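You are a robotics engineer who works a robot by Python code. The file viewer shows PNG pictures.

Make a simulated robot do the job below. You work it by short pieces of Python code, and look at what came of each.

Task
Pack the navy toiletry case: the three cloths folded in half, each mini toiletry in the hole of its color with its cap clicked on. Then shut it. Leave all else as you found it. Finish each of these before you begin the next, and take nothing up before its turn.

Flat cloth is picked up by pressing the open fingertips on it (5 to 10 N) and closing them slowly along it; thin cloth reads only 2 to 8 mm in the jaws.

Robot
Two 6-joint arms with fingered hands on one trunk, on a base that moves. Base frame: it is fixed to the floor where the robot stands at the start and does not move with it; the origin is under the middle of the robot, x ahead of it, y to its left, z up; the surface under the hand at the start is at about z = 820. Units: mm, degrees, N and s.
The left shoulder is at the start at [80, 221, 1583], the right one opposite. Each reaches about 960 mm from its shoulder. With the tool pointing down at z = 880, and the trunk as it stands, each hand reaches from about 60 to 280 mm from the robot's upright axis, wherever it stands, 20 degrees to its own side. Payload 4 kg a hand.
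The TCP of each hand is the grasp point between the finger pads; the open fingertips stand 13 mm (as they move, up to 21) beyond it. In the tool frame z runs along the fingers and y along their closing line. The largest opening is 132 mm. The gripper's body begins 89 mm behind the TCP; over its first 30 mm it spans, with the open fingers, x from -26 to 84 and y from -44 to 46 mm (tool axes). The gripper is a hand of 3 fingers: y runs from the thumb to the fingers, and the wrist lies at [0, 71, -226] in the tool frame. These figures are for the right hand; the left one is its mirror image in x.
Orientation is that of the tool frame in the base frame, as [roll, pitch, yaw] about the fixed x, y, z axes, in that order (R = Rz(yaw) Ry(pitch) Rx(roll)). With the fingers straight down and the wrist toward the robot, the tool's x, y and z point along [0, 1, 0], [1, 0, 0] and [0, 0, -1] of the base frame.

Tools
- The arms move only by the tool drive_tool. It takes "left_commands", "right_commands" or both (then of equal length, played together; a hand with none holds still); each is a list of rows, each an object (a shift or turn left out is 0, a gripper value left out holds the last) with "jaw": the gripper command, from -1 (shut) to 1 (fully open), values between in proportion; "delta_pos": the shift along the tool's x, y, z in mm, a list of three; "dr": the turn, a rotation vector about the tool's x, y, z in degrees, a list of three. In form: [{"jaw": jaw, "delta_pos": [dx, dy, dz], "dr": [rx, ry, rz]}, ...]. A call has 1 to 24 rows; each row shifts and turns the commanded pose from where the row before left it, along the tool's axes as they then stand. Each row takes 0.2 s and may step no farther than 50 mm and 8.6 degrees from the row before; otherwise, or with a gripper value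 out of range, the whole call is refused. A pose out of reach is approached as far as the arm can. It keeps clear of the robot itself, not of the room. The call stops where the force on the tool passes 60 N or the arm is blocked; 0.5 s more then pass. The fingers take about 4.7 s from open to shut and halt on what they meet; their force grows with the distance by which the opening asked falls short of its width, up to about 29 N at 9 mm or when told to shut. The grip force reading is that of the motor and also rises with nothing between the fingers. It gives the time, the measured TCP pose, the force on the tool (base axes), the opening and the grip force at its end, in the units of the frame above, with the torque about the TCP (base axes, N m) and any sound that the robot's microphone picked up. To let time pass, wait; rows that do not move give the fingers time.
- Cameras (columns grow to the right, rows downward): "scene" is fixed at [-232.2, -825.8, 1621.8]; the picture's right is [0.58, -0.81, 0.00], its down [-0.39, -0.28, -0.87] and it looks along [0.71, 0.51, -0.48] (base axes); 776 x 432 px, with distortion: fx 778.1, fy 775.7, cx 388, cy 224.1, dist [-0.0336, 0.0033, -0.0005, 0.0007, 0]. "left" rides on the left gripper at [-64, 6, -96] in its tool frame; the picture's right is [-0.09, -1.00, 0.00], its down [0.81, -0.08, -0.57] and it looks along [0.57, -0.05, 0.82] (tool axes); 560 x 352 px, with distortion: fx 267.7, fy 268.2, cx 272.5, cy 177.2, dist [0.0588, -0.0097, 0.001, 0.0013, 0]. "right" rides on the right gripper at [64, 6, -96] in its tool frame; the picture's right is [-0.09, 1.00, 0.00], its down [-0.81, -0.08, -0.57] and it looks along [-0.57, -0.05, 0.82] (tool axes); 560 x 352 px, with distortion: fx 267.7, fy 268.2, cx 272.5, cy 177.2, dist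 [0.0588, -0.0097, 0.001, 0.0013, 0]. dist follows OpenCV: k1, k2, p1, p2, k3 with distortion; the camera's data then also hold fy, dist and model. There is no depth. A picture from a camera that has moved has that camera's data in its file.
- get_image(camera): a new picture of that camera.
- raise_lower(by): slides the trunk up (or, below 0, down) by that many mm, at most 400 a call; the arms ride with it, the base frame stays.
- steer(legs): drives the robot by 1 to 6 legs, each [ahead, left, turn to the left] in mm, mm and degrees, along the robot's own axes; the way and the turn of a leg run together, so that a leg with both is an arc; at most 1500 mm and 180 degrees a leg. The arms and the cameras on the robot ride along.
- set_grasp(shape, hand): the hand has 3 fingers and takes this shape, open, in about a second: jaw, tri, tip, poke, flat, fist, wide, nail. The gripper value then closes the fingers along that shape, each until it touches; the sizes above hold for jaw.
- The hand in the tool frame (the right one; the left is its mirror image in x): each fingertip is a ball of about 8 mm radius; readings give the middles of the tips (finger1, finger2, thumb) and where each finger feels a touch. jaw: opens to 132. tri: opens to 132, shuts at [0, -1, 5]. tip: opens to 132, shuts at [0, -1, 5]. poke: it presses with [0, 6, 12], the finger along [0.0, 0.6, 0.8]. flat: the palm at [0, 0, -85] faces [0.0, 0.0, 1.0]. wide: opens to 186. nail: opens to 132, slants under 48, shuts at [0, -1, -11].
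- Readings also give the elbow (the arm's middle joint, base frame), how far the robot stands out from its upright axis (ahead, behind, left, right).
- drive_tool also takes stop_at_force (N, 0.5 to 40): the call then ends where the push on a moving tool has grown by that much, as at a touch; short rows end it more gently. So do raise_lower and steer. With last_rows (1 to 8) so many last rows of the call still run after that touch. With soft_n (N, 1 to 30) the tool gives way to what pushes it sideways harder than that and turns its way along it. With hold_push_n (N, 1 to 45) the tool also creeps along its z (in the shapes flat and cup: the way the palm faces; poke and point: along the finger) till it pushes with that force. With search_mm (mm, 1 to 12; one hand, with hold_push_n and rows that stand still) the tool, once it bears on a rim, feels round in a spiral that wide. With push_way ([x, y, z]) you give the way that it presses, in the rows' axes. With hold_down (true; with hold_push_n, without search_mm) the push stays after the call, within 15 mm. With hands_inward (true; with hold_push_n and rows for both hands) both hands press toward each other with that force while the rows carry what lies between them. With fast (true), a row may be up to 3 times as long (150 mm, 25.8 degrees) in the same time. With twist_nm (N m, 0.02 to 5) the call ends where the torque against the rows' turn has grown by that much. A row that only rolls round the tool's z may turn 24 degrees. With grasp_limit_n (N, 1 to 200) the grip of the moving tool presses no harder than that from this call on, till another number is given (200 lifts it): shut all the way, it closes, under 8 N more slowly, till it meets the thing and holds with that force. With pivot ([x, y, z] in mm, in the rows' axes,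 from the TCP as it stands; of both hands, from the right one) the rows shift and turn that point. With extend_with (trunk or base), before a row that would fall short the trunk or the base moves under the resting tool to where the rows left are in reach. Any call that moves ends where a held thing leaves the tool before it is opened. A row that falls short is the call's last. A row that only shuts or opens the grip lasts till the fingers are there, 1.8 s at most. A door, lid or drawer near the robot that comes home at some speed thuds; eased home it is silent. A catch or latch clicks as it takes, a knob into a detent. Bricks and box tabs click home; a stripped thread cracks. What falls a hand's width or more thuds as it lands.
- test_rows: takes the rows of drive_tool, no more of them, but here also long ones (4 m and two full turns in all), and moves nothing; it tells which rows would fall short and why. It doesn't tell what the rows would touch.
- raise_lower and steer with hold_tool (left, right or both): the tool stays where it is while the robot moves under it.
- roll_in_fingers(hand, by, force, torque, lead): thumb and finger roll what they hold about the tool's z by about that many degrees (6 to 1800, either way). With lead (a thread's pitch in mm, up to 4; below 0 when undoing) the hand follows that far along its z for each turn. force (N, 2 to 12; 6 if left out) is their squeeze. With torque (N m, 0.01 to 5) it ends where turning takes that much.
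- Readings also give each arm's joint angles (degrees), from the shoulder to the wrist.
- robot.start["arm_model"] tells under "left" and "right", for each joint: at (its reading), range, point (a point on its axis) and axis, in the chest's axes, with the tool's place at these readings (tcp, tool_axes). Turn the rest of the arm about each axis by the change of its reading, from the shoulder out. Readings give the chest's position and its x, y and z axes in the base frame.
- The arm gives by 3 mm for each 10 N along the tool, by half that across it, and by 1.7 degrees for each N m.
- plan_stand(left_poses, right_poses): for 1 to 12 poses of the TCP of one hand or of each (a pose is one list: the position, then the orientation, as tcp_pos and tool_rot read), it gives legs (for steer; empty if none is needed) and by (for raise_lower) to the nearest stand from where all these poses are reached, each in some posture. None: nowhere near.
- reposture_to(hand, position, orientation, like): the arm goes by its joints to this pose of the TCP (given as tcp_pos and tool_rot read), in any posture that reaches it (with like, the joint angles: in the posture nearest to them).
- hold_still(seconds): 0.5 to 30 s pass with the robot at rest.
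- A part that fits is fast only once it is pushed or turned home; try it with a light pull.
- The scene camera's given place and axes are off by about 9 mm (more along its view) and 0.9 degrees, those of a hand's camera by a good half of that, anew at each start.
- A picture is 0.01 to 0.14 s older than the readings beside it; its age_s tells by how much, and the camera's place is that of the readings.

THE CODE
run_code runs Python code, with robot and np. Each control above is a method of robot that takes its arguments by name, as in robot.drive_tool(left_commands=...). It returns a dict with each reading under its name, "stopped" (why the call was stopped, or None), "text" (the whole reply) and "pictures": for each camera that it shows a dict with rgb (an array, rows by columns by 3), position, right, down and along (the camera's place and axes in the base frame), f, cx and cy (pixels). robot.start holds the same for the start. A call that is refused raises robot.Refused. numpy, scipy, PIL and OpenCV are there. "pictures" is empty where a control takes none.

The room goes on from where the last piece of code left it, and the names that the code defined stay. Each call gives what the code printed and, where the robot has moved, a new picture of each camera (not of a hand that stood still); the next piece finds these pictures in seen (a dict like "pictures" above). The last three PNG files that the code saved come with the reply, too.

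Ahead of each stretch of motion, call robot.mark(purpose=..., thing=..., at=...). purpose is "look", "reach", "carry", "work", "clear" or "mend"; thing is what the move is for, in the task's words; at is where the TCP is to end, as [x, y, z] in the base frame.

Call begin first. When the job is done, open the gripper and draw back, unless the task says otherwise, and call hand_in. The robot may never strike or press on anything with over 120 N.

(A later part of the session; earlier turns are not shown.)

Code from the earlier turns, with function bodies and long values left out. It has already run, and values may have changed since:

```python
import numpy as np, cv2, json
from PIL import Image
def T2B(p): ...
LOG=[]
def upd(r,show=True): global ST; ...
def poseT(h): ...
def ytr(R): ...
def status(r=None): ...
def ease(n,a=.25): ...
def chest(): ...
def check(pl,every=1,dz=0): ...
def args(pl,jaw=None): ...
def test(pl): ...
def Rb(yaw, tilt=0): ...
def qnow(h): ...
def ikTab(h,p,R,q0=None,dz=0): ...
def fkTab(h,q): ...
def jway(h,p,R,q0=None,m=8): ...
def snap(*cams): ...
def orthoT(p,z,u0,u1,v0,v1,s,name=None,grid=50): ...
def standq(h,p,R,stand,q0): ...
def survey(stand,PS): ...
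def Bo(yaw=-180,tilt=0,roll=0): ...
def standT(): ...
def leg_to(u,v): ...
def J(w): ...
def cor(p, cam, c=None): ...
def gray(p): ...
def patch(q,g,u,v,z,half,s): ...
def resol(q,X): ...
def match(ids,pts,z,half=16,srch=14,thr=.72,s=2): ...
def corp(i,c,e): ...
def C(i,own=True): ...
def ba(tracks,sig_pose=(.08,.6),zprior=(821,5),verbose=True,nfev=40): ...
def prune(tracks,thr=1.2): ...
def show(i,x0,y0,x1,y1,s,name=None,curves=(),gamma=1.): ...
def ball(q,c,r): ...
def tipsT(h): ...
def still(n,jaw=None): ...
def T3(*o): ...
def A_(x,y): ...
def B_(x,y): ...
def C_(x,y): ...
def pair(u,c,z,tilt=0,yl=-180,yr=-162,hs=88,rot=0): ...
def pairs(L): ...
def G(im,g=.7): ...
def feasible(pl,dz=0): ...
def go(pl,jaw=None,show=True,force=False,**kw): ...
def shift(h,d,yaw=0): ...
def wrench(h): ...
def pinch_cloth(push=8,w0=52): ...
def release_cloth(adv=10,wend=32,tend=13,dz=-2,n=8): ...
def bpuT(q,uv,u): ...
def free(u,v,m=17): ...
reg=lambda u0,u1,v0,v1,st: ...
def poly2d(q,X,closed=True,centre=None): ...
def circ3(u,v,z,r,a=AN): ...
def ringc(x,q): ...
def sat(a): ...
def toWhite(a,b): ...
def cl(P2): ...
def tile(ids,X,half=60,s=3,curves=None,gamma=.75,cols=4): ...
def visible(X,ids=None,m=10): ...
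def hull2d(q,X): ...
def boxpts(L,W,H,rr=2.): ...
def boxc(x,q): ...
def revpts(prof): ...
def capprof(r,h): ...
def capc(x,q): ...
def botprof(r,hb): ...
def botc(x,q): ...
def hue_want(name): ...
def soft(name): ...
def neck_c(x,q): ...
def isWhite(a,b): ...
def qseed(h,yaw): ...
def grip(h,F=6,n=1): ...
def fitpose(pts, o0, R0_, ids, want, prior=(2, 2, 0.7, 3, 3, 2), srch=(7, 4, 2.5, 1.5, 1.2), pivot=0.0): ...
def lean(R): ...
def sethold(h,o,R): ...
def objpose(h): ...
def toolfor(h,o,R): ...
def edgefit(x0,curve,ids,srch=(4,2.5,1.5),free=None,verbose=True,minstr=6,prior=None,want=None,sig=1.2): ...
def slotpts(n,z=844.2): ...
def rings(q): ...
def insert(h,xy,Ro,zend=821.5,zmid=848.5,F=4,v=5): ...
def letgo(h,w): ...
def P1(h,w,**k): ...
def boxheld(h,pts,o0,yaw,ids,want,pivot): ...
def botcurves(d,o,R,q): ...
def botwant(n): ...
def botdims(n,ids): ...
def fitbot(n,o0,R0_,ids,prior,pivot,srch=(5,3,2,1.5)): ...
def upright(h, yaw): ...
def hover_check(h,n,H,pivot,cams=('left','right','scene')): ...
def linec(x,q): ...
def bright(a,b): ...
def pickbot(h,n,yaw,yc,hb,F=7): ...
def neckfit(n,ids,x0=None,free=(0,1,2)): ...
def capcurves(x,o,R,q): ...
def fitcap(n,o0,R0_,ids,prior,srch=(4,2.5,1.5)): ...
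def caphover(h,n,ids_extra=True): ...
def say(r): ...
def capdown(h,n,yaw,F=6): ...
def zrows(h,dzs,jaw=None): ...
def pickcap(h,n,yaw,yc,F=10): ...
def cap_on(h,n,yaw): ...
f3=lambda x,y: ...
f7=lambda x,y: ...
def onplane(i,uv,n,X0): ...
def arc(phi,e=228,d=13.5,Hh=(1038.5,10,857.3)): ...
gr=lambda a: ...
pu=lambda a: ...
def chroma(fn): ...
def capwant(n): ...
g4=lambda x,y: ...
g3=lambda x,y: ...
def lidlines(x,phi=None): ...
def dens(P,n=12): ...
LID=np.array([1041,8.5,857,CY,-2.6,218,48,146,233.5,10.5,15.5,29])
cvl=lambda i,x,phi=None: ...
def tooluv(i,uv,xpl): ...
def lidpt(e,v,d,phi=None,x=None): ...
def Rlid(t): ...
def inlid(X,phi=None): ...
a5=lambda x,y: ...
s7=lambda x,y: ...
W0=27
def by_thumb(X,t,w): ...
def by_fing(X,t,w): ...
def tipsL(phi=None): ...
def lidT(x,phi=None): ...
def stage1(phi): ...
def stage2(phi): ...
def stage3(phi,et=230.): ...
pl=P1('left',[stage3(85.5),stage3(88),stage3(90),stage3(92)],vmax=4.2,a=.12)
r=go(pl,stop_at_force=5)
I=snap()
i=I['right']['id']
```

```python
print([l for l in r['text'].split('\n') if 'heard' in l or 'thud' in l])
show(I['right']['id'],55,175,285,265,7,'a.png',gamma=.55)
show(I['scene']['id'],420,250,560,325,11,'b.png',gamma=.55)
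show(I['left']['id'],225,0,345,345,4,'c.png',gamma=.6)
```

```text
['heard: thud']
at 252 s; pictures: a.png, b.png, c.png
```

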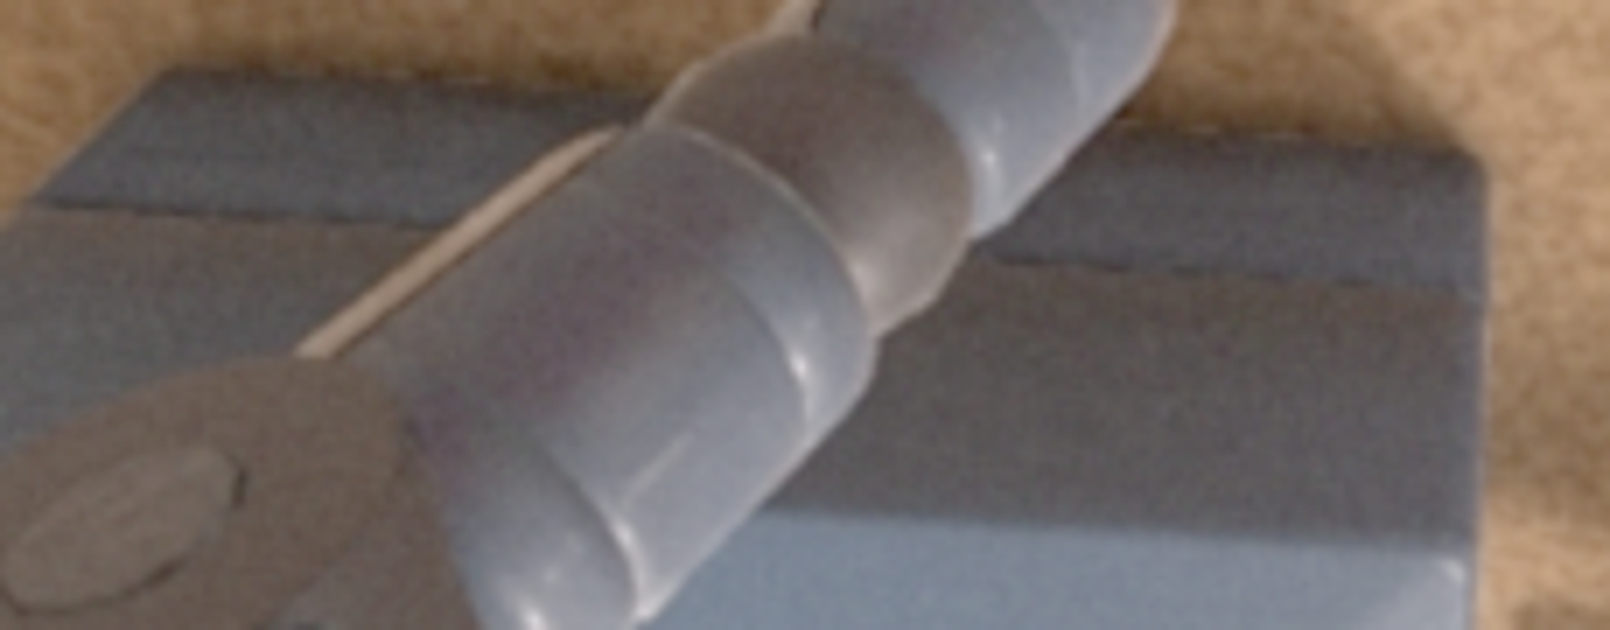

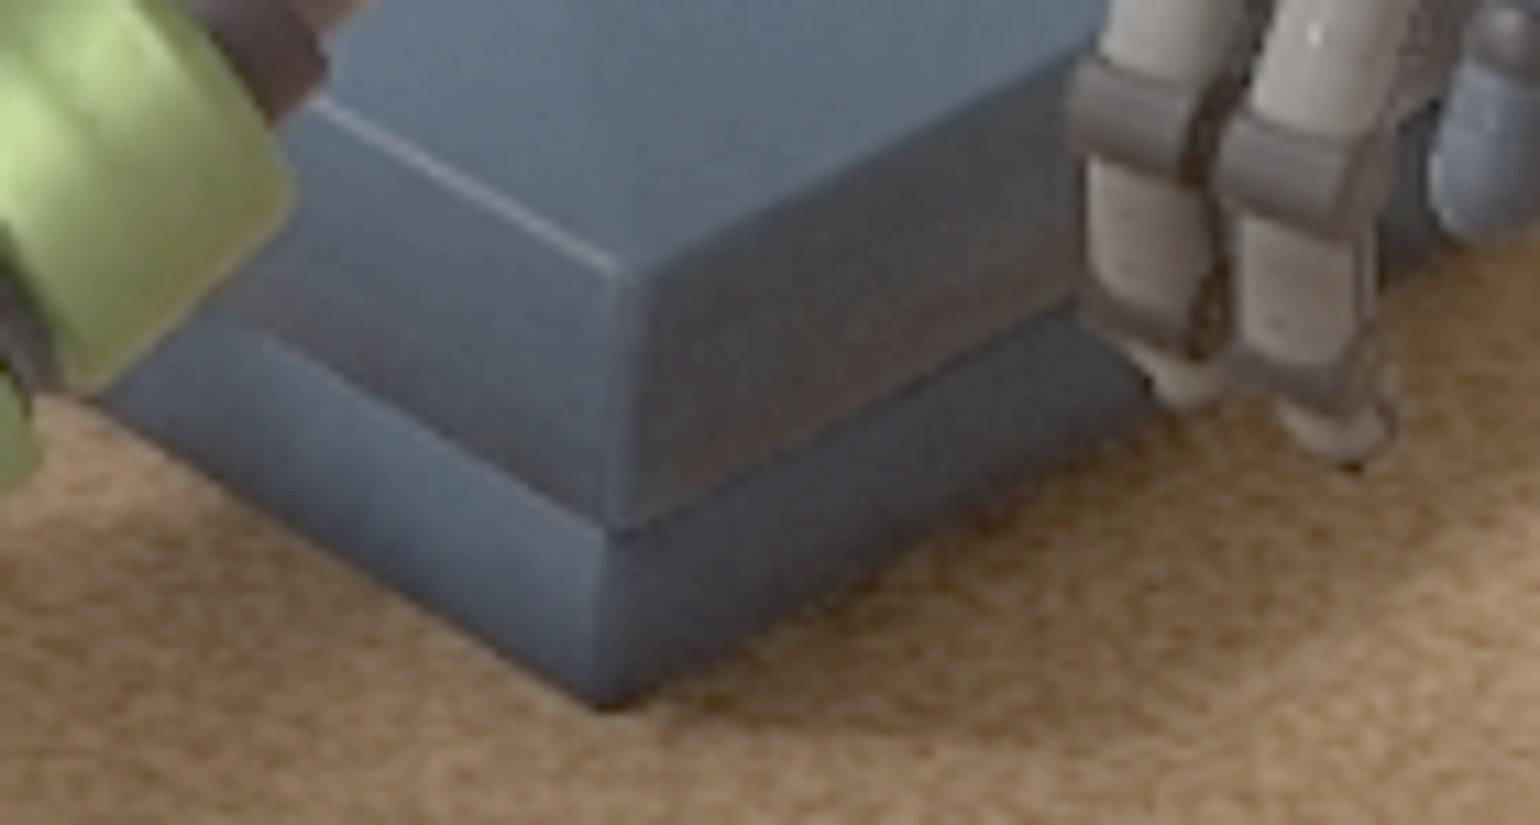

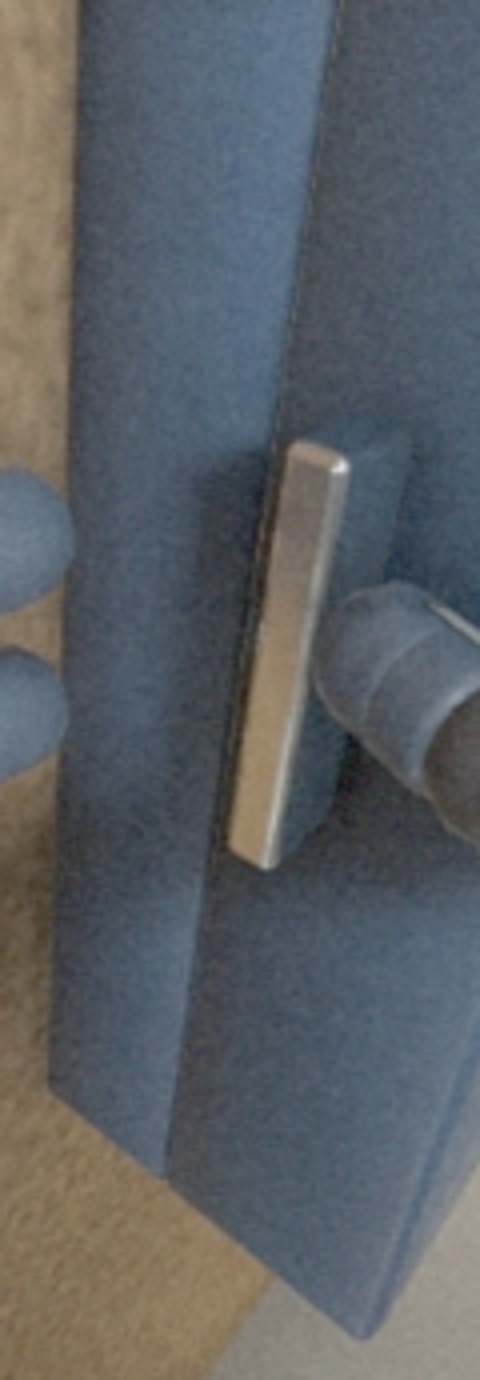

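```python
p,R=poseT('left');end=np.array([715,45,975.])
robot.mark(purpose="clear",thing="lid of the toiletry case",at=list(T2B(end)))
pl=P1('left',[(p+[-9,0,14],R),(p+[-40,8,55],Rlid(46)),(end,Rlid(38))],vmax=20,a=.25)
for i,rw in enumerate(pl['left']['rows']):
    if i>=2: rw['jaw']=J(70)
assert feasible(pl)
r=upd(robot.drive_tool(left_commands=pl['left']['rows']))
I=snap()
first=[i for i,L_ in enumerate(LOG) if L_['cam']=='scene'][0]
Image.fromarray(np.vstack([LOG[first]['pic']['rgb'],I['scene']['rgb']])).resize((1552,1728),Image.LANCZOS).save('a.png')
show(I['left']['id'],100,0,460,352,4,'b.png',gamma=.7)
```

```text
left 8 rows, err 0.0 margins [68. 43. 15. 67. 51. 54.] step 7 low elbow [ 365.  301. 1025.] end q [ -39.  -23.  132.  -66.  -64. -118.]
t 254.3 stopped: None
  left T [715.3  45.8 973.8] ytr [178.1 -37.7   0.1] F [ 0.2 -1.1 -1.1] w 69.6 g 0.0 q [ -39.   -23.7  132.2  -65.9  -64.4 -117.6]
  right T [ 814.3 -270.4  974.8] ytr [-170.9   -0.1   -0.1] F [ 0.3  0.4 -0.8] w 45.9 g 0.1 q [ -7.7  23.5  95.8  14.1 -81.5 160.9]
at 254 s; pictures: scene, left, a.png, b.png
```

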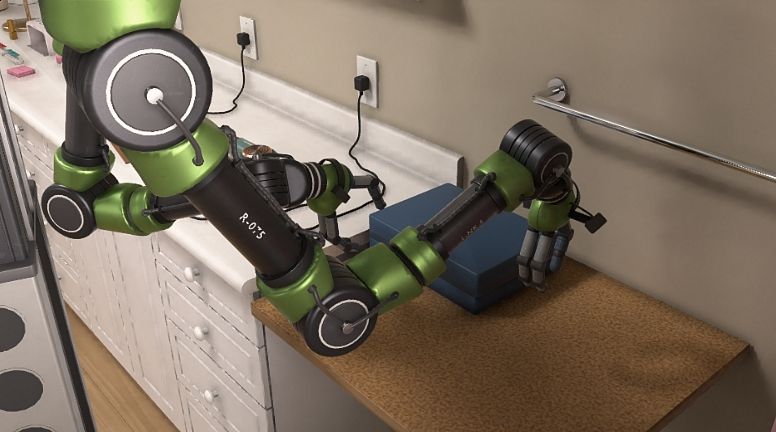

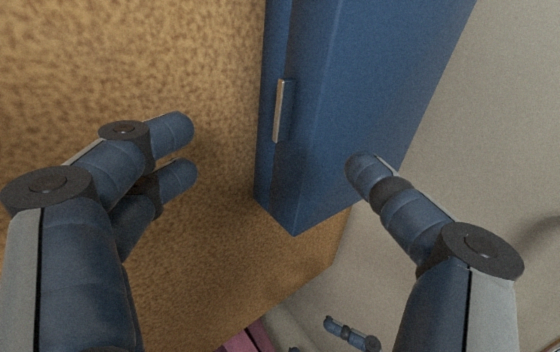

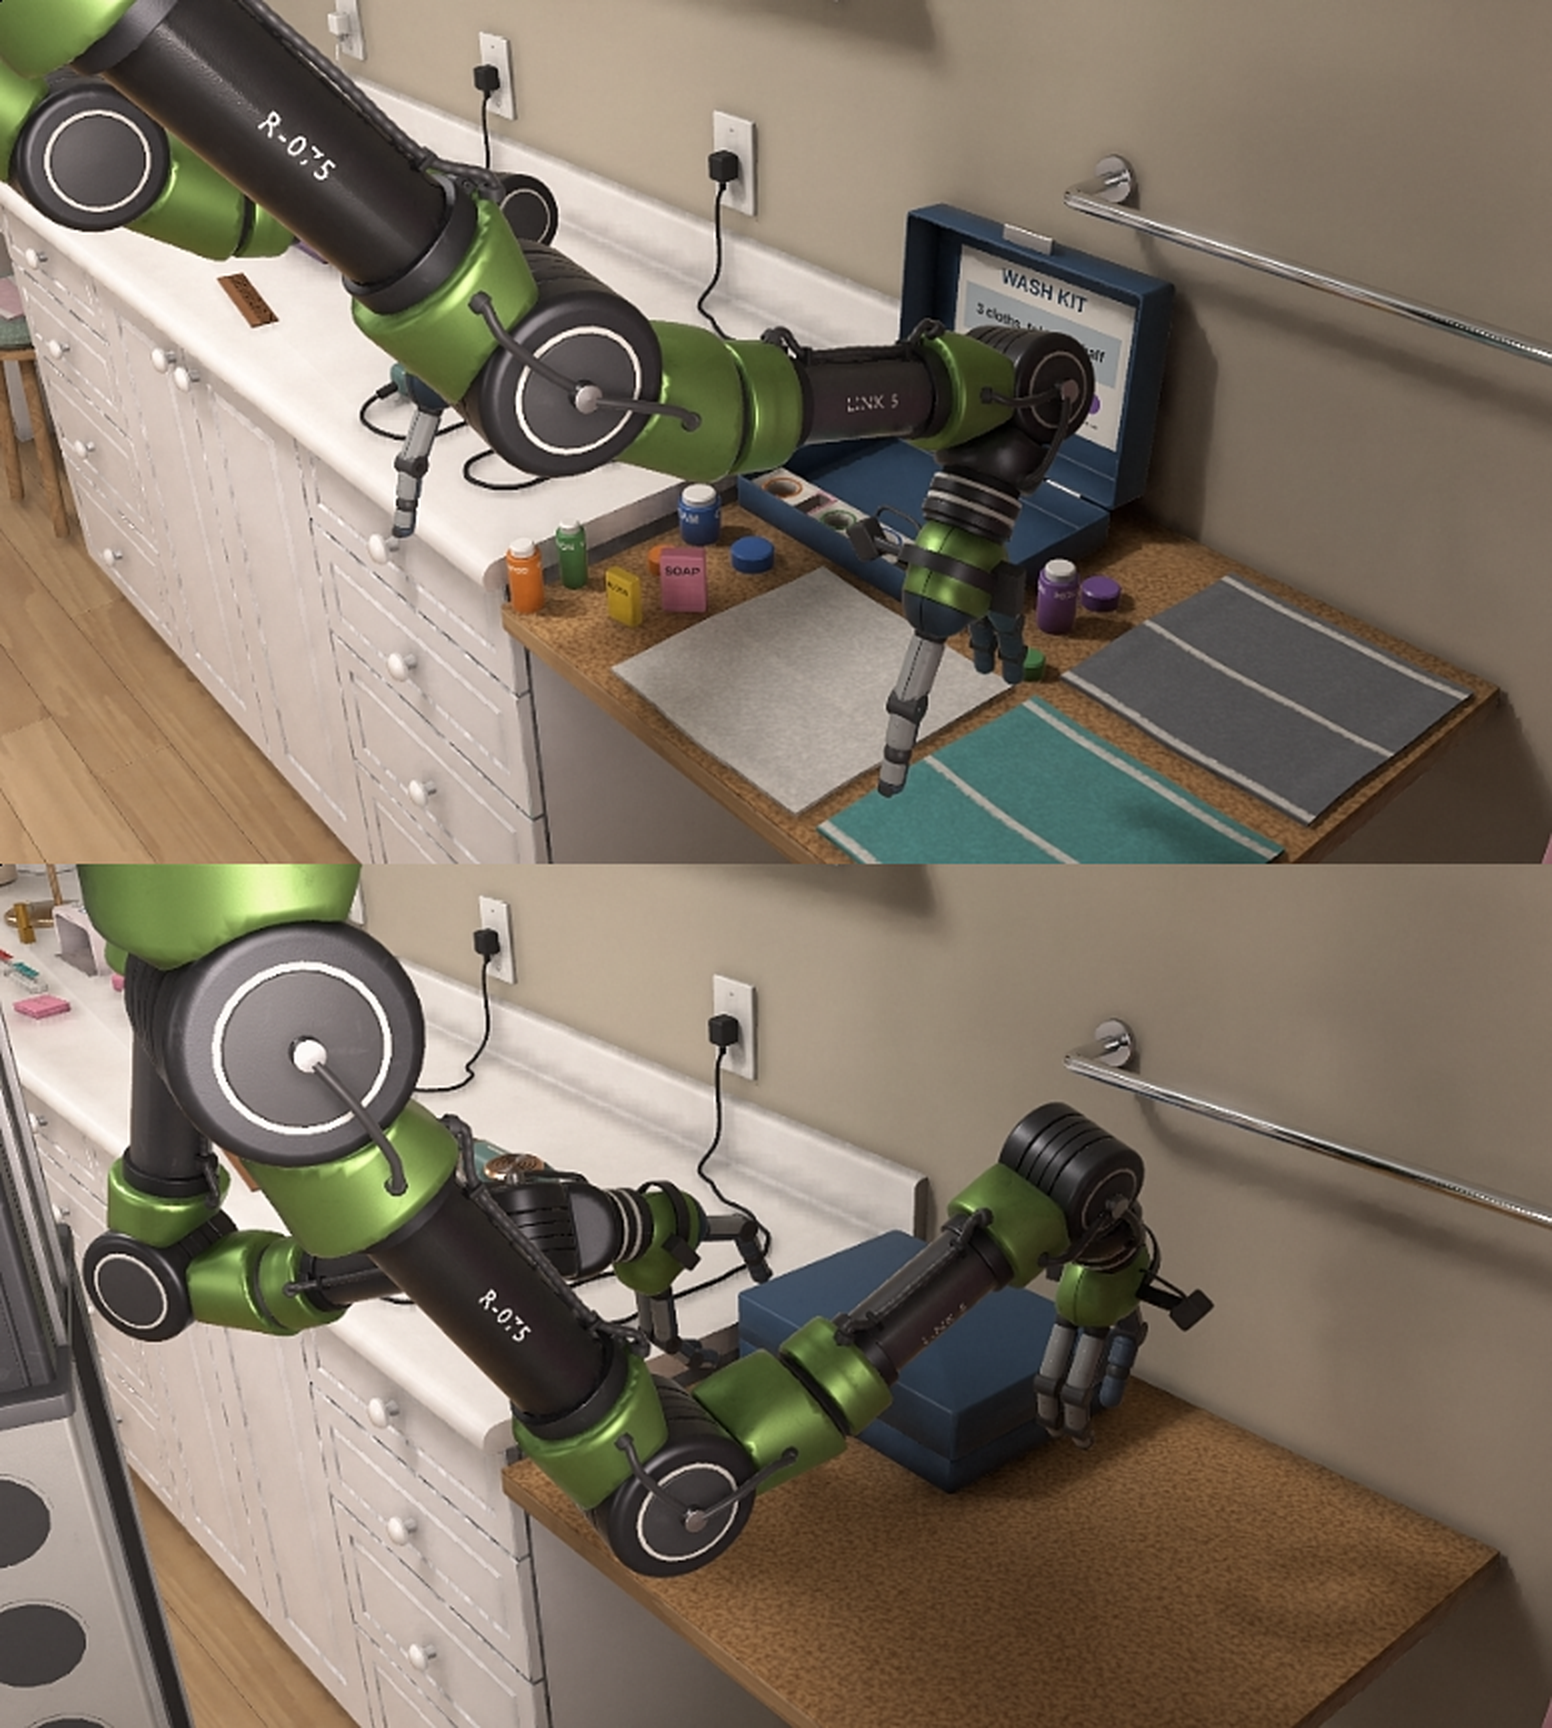

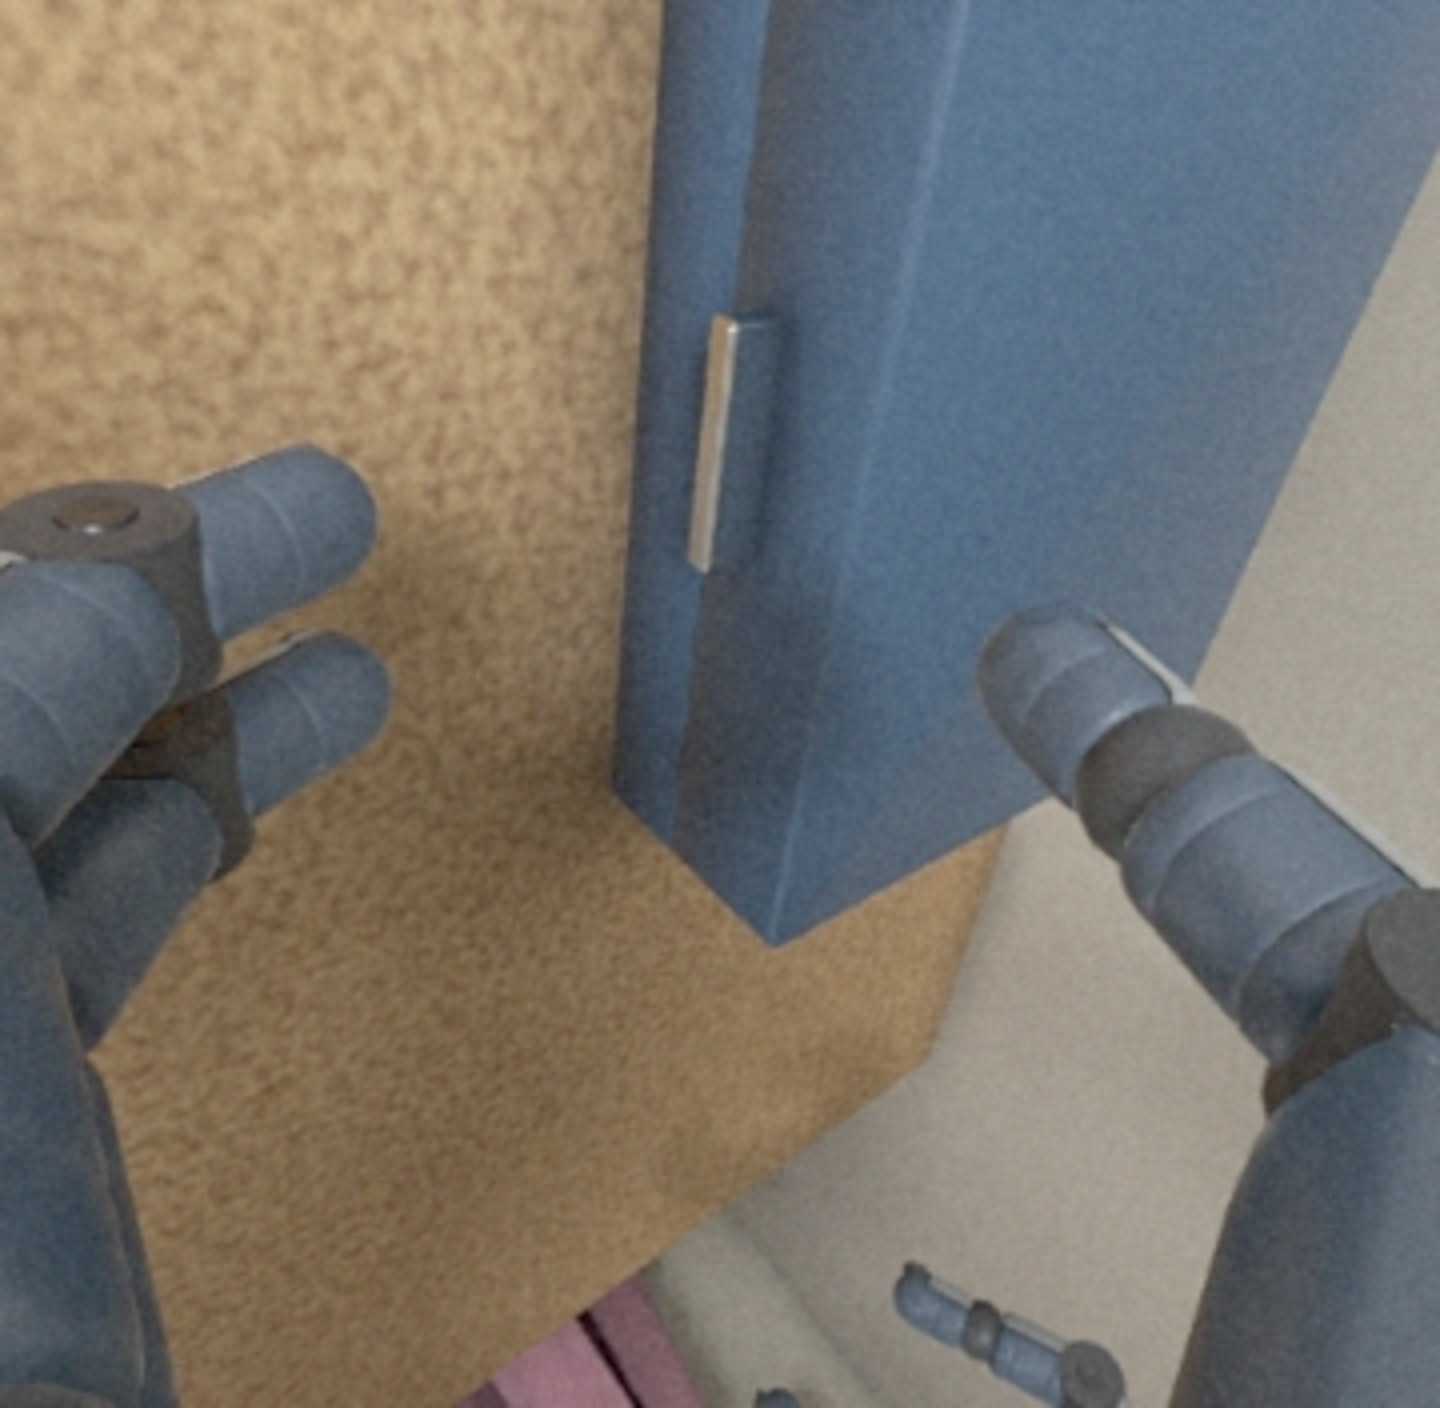

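Request:
hand_in()

```text
Handed in.
```

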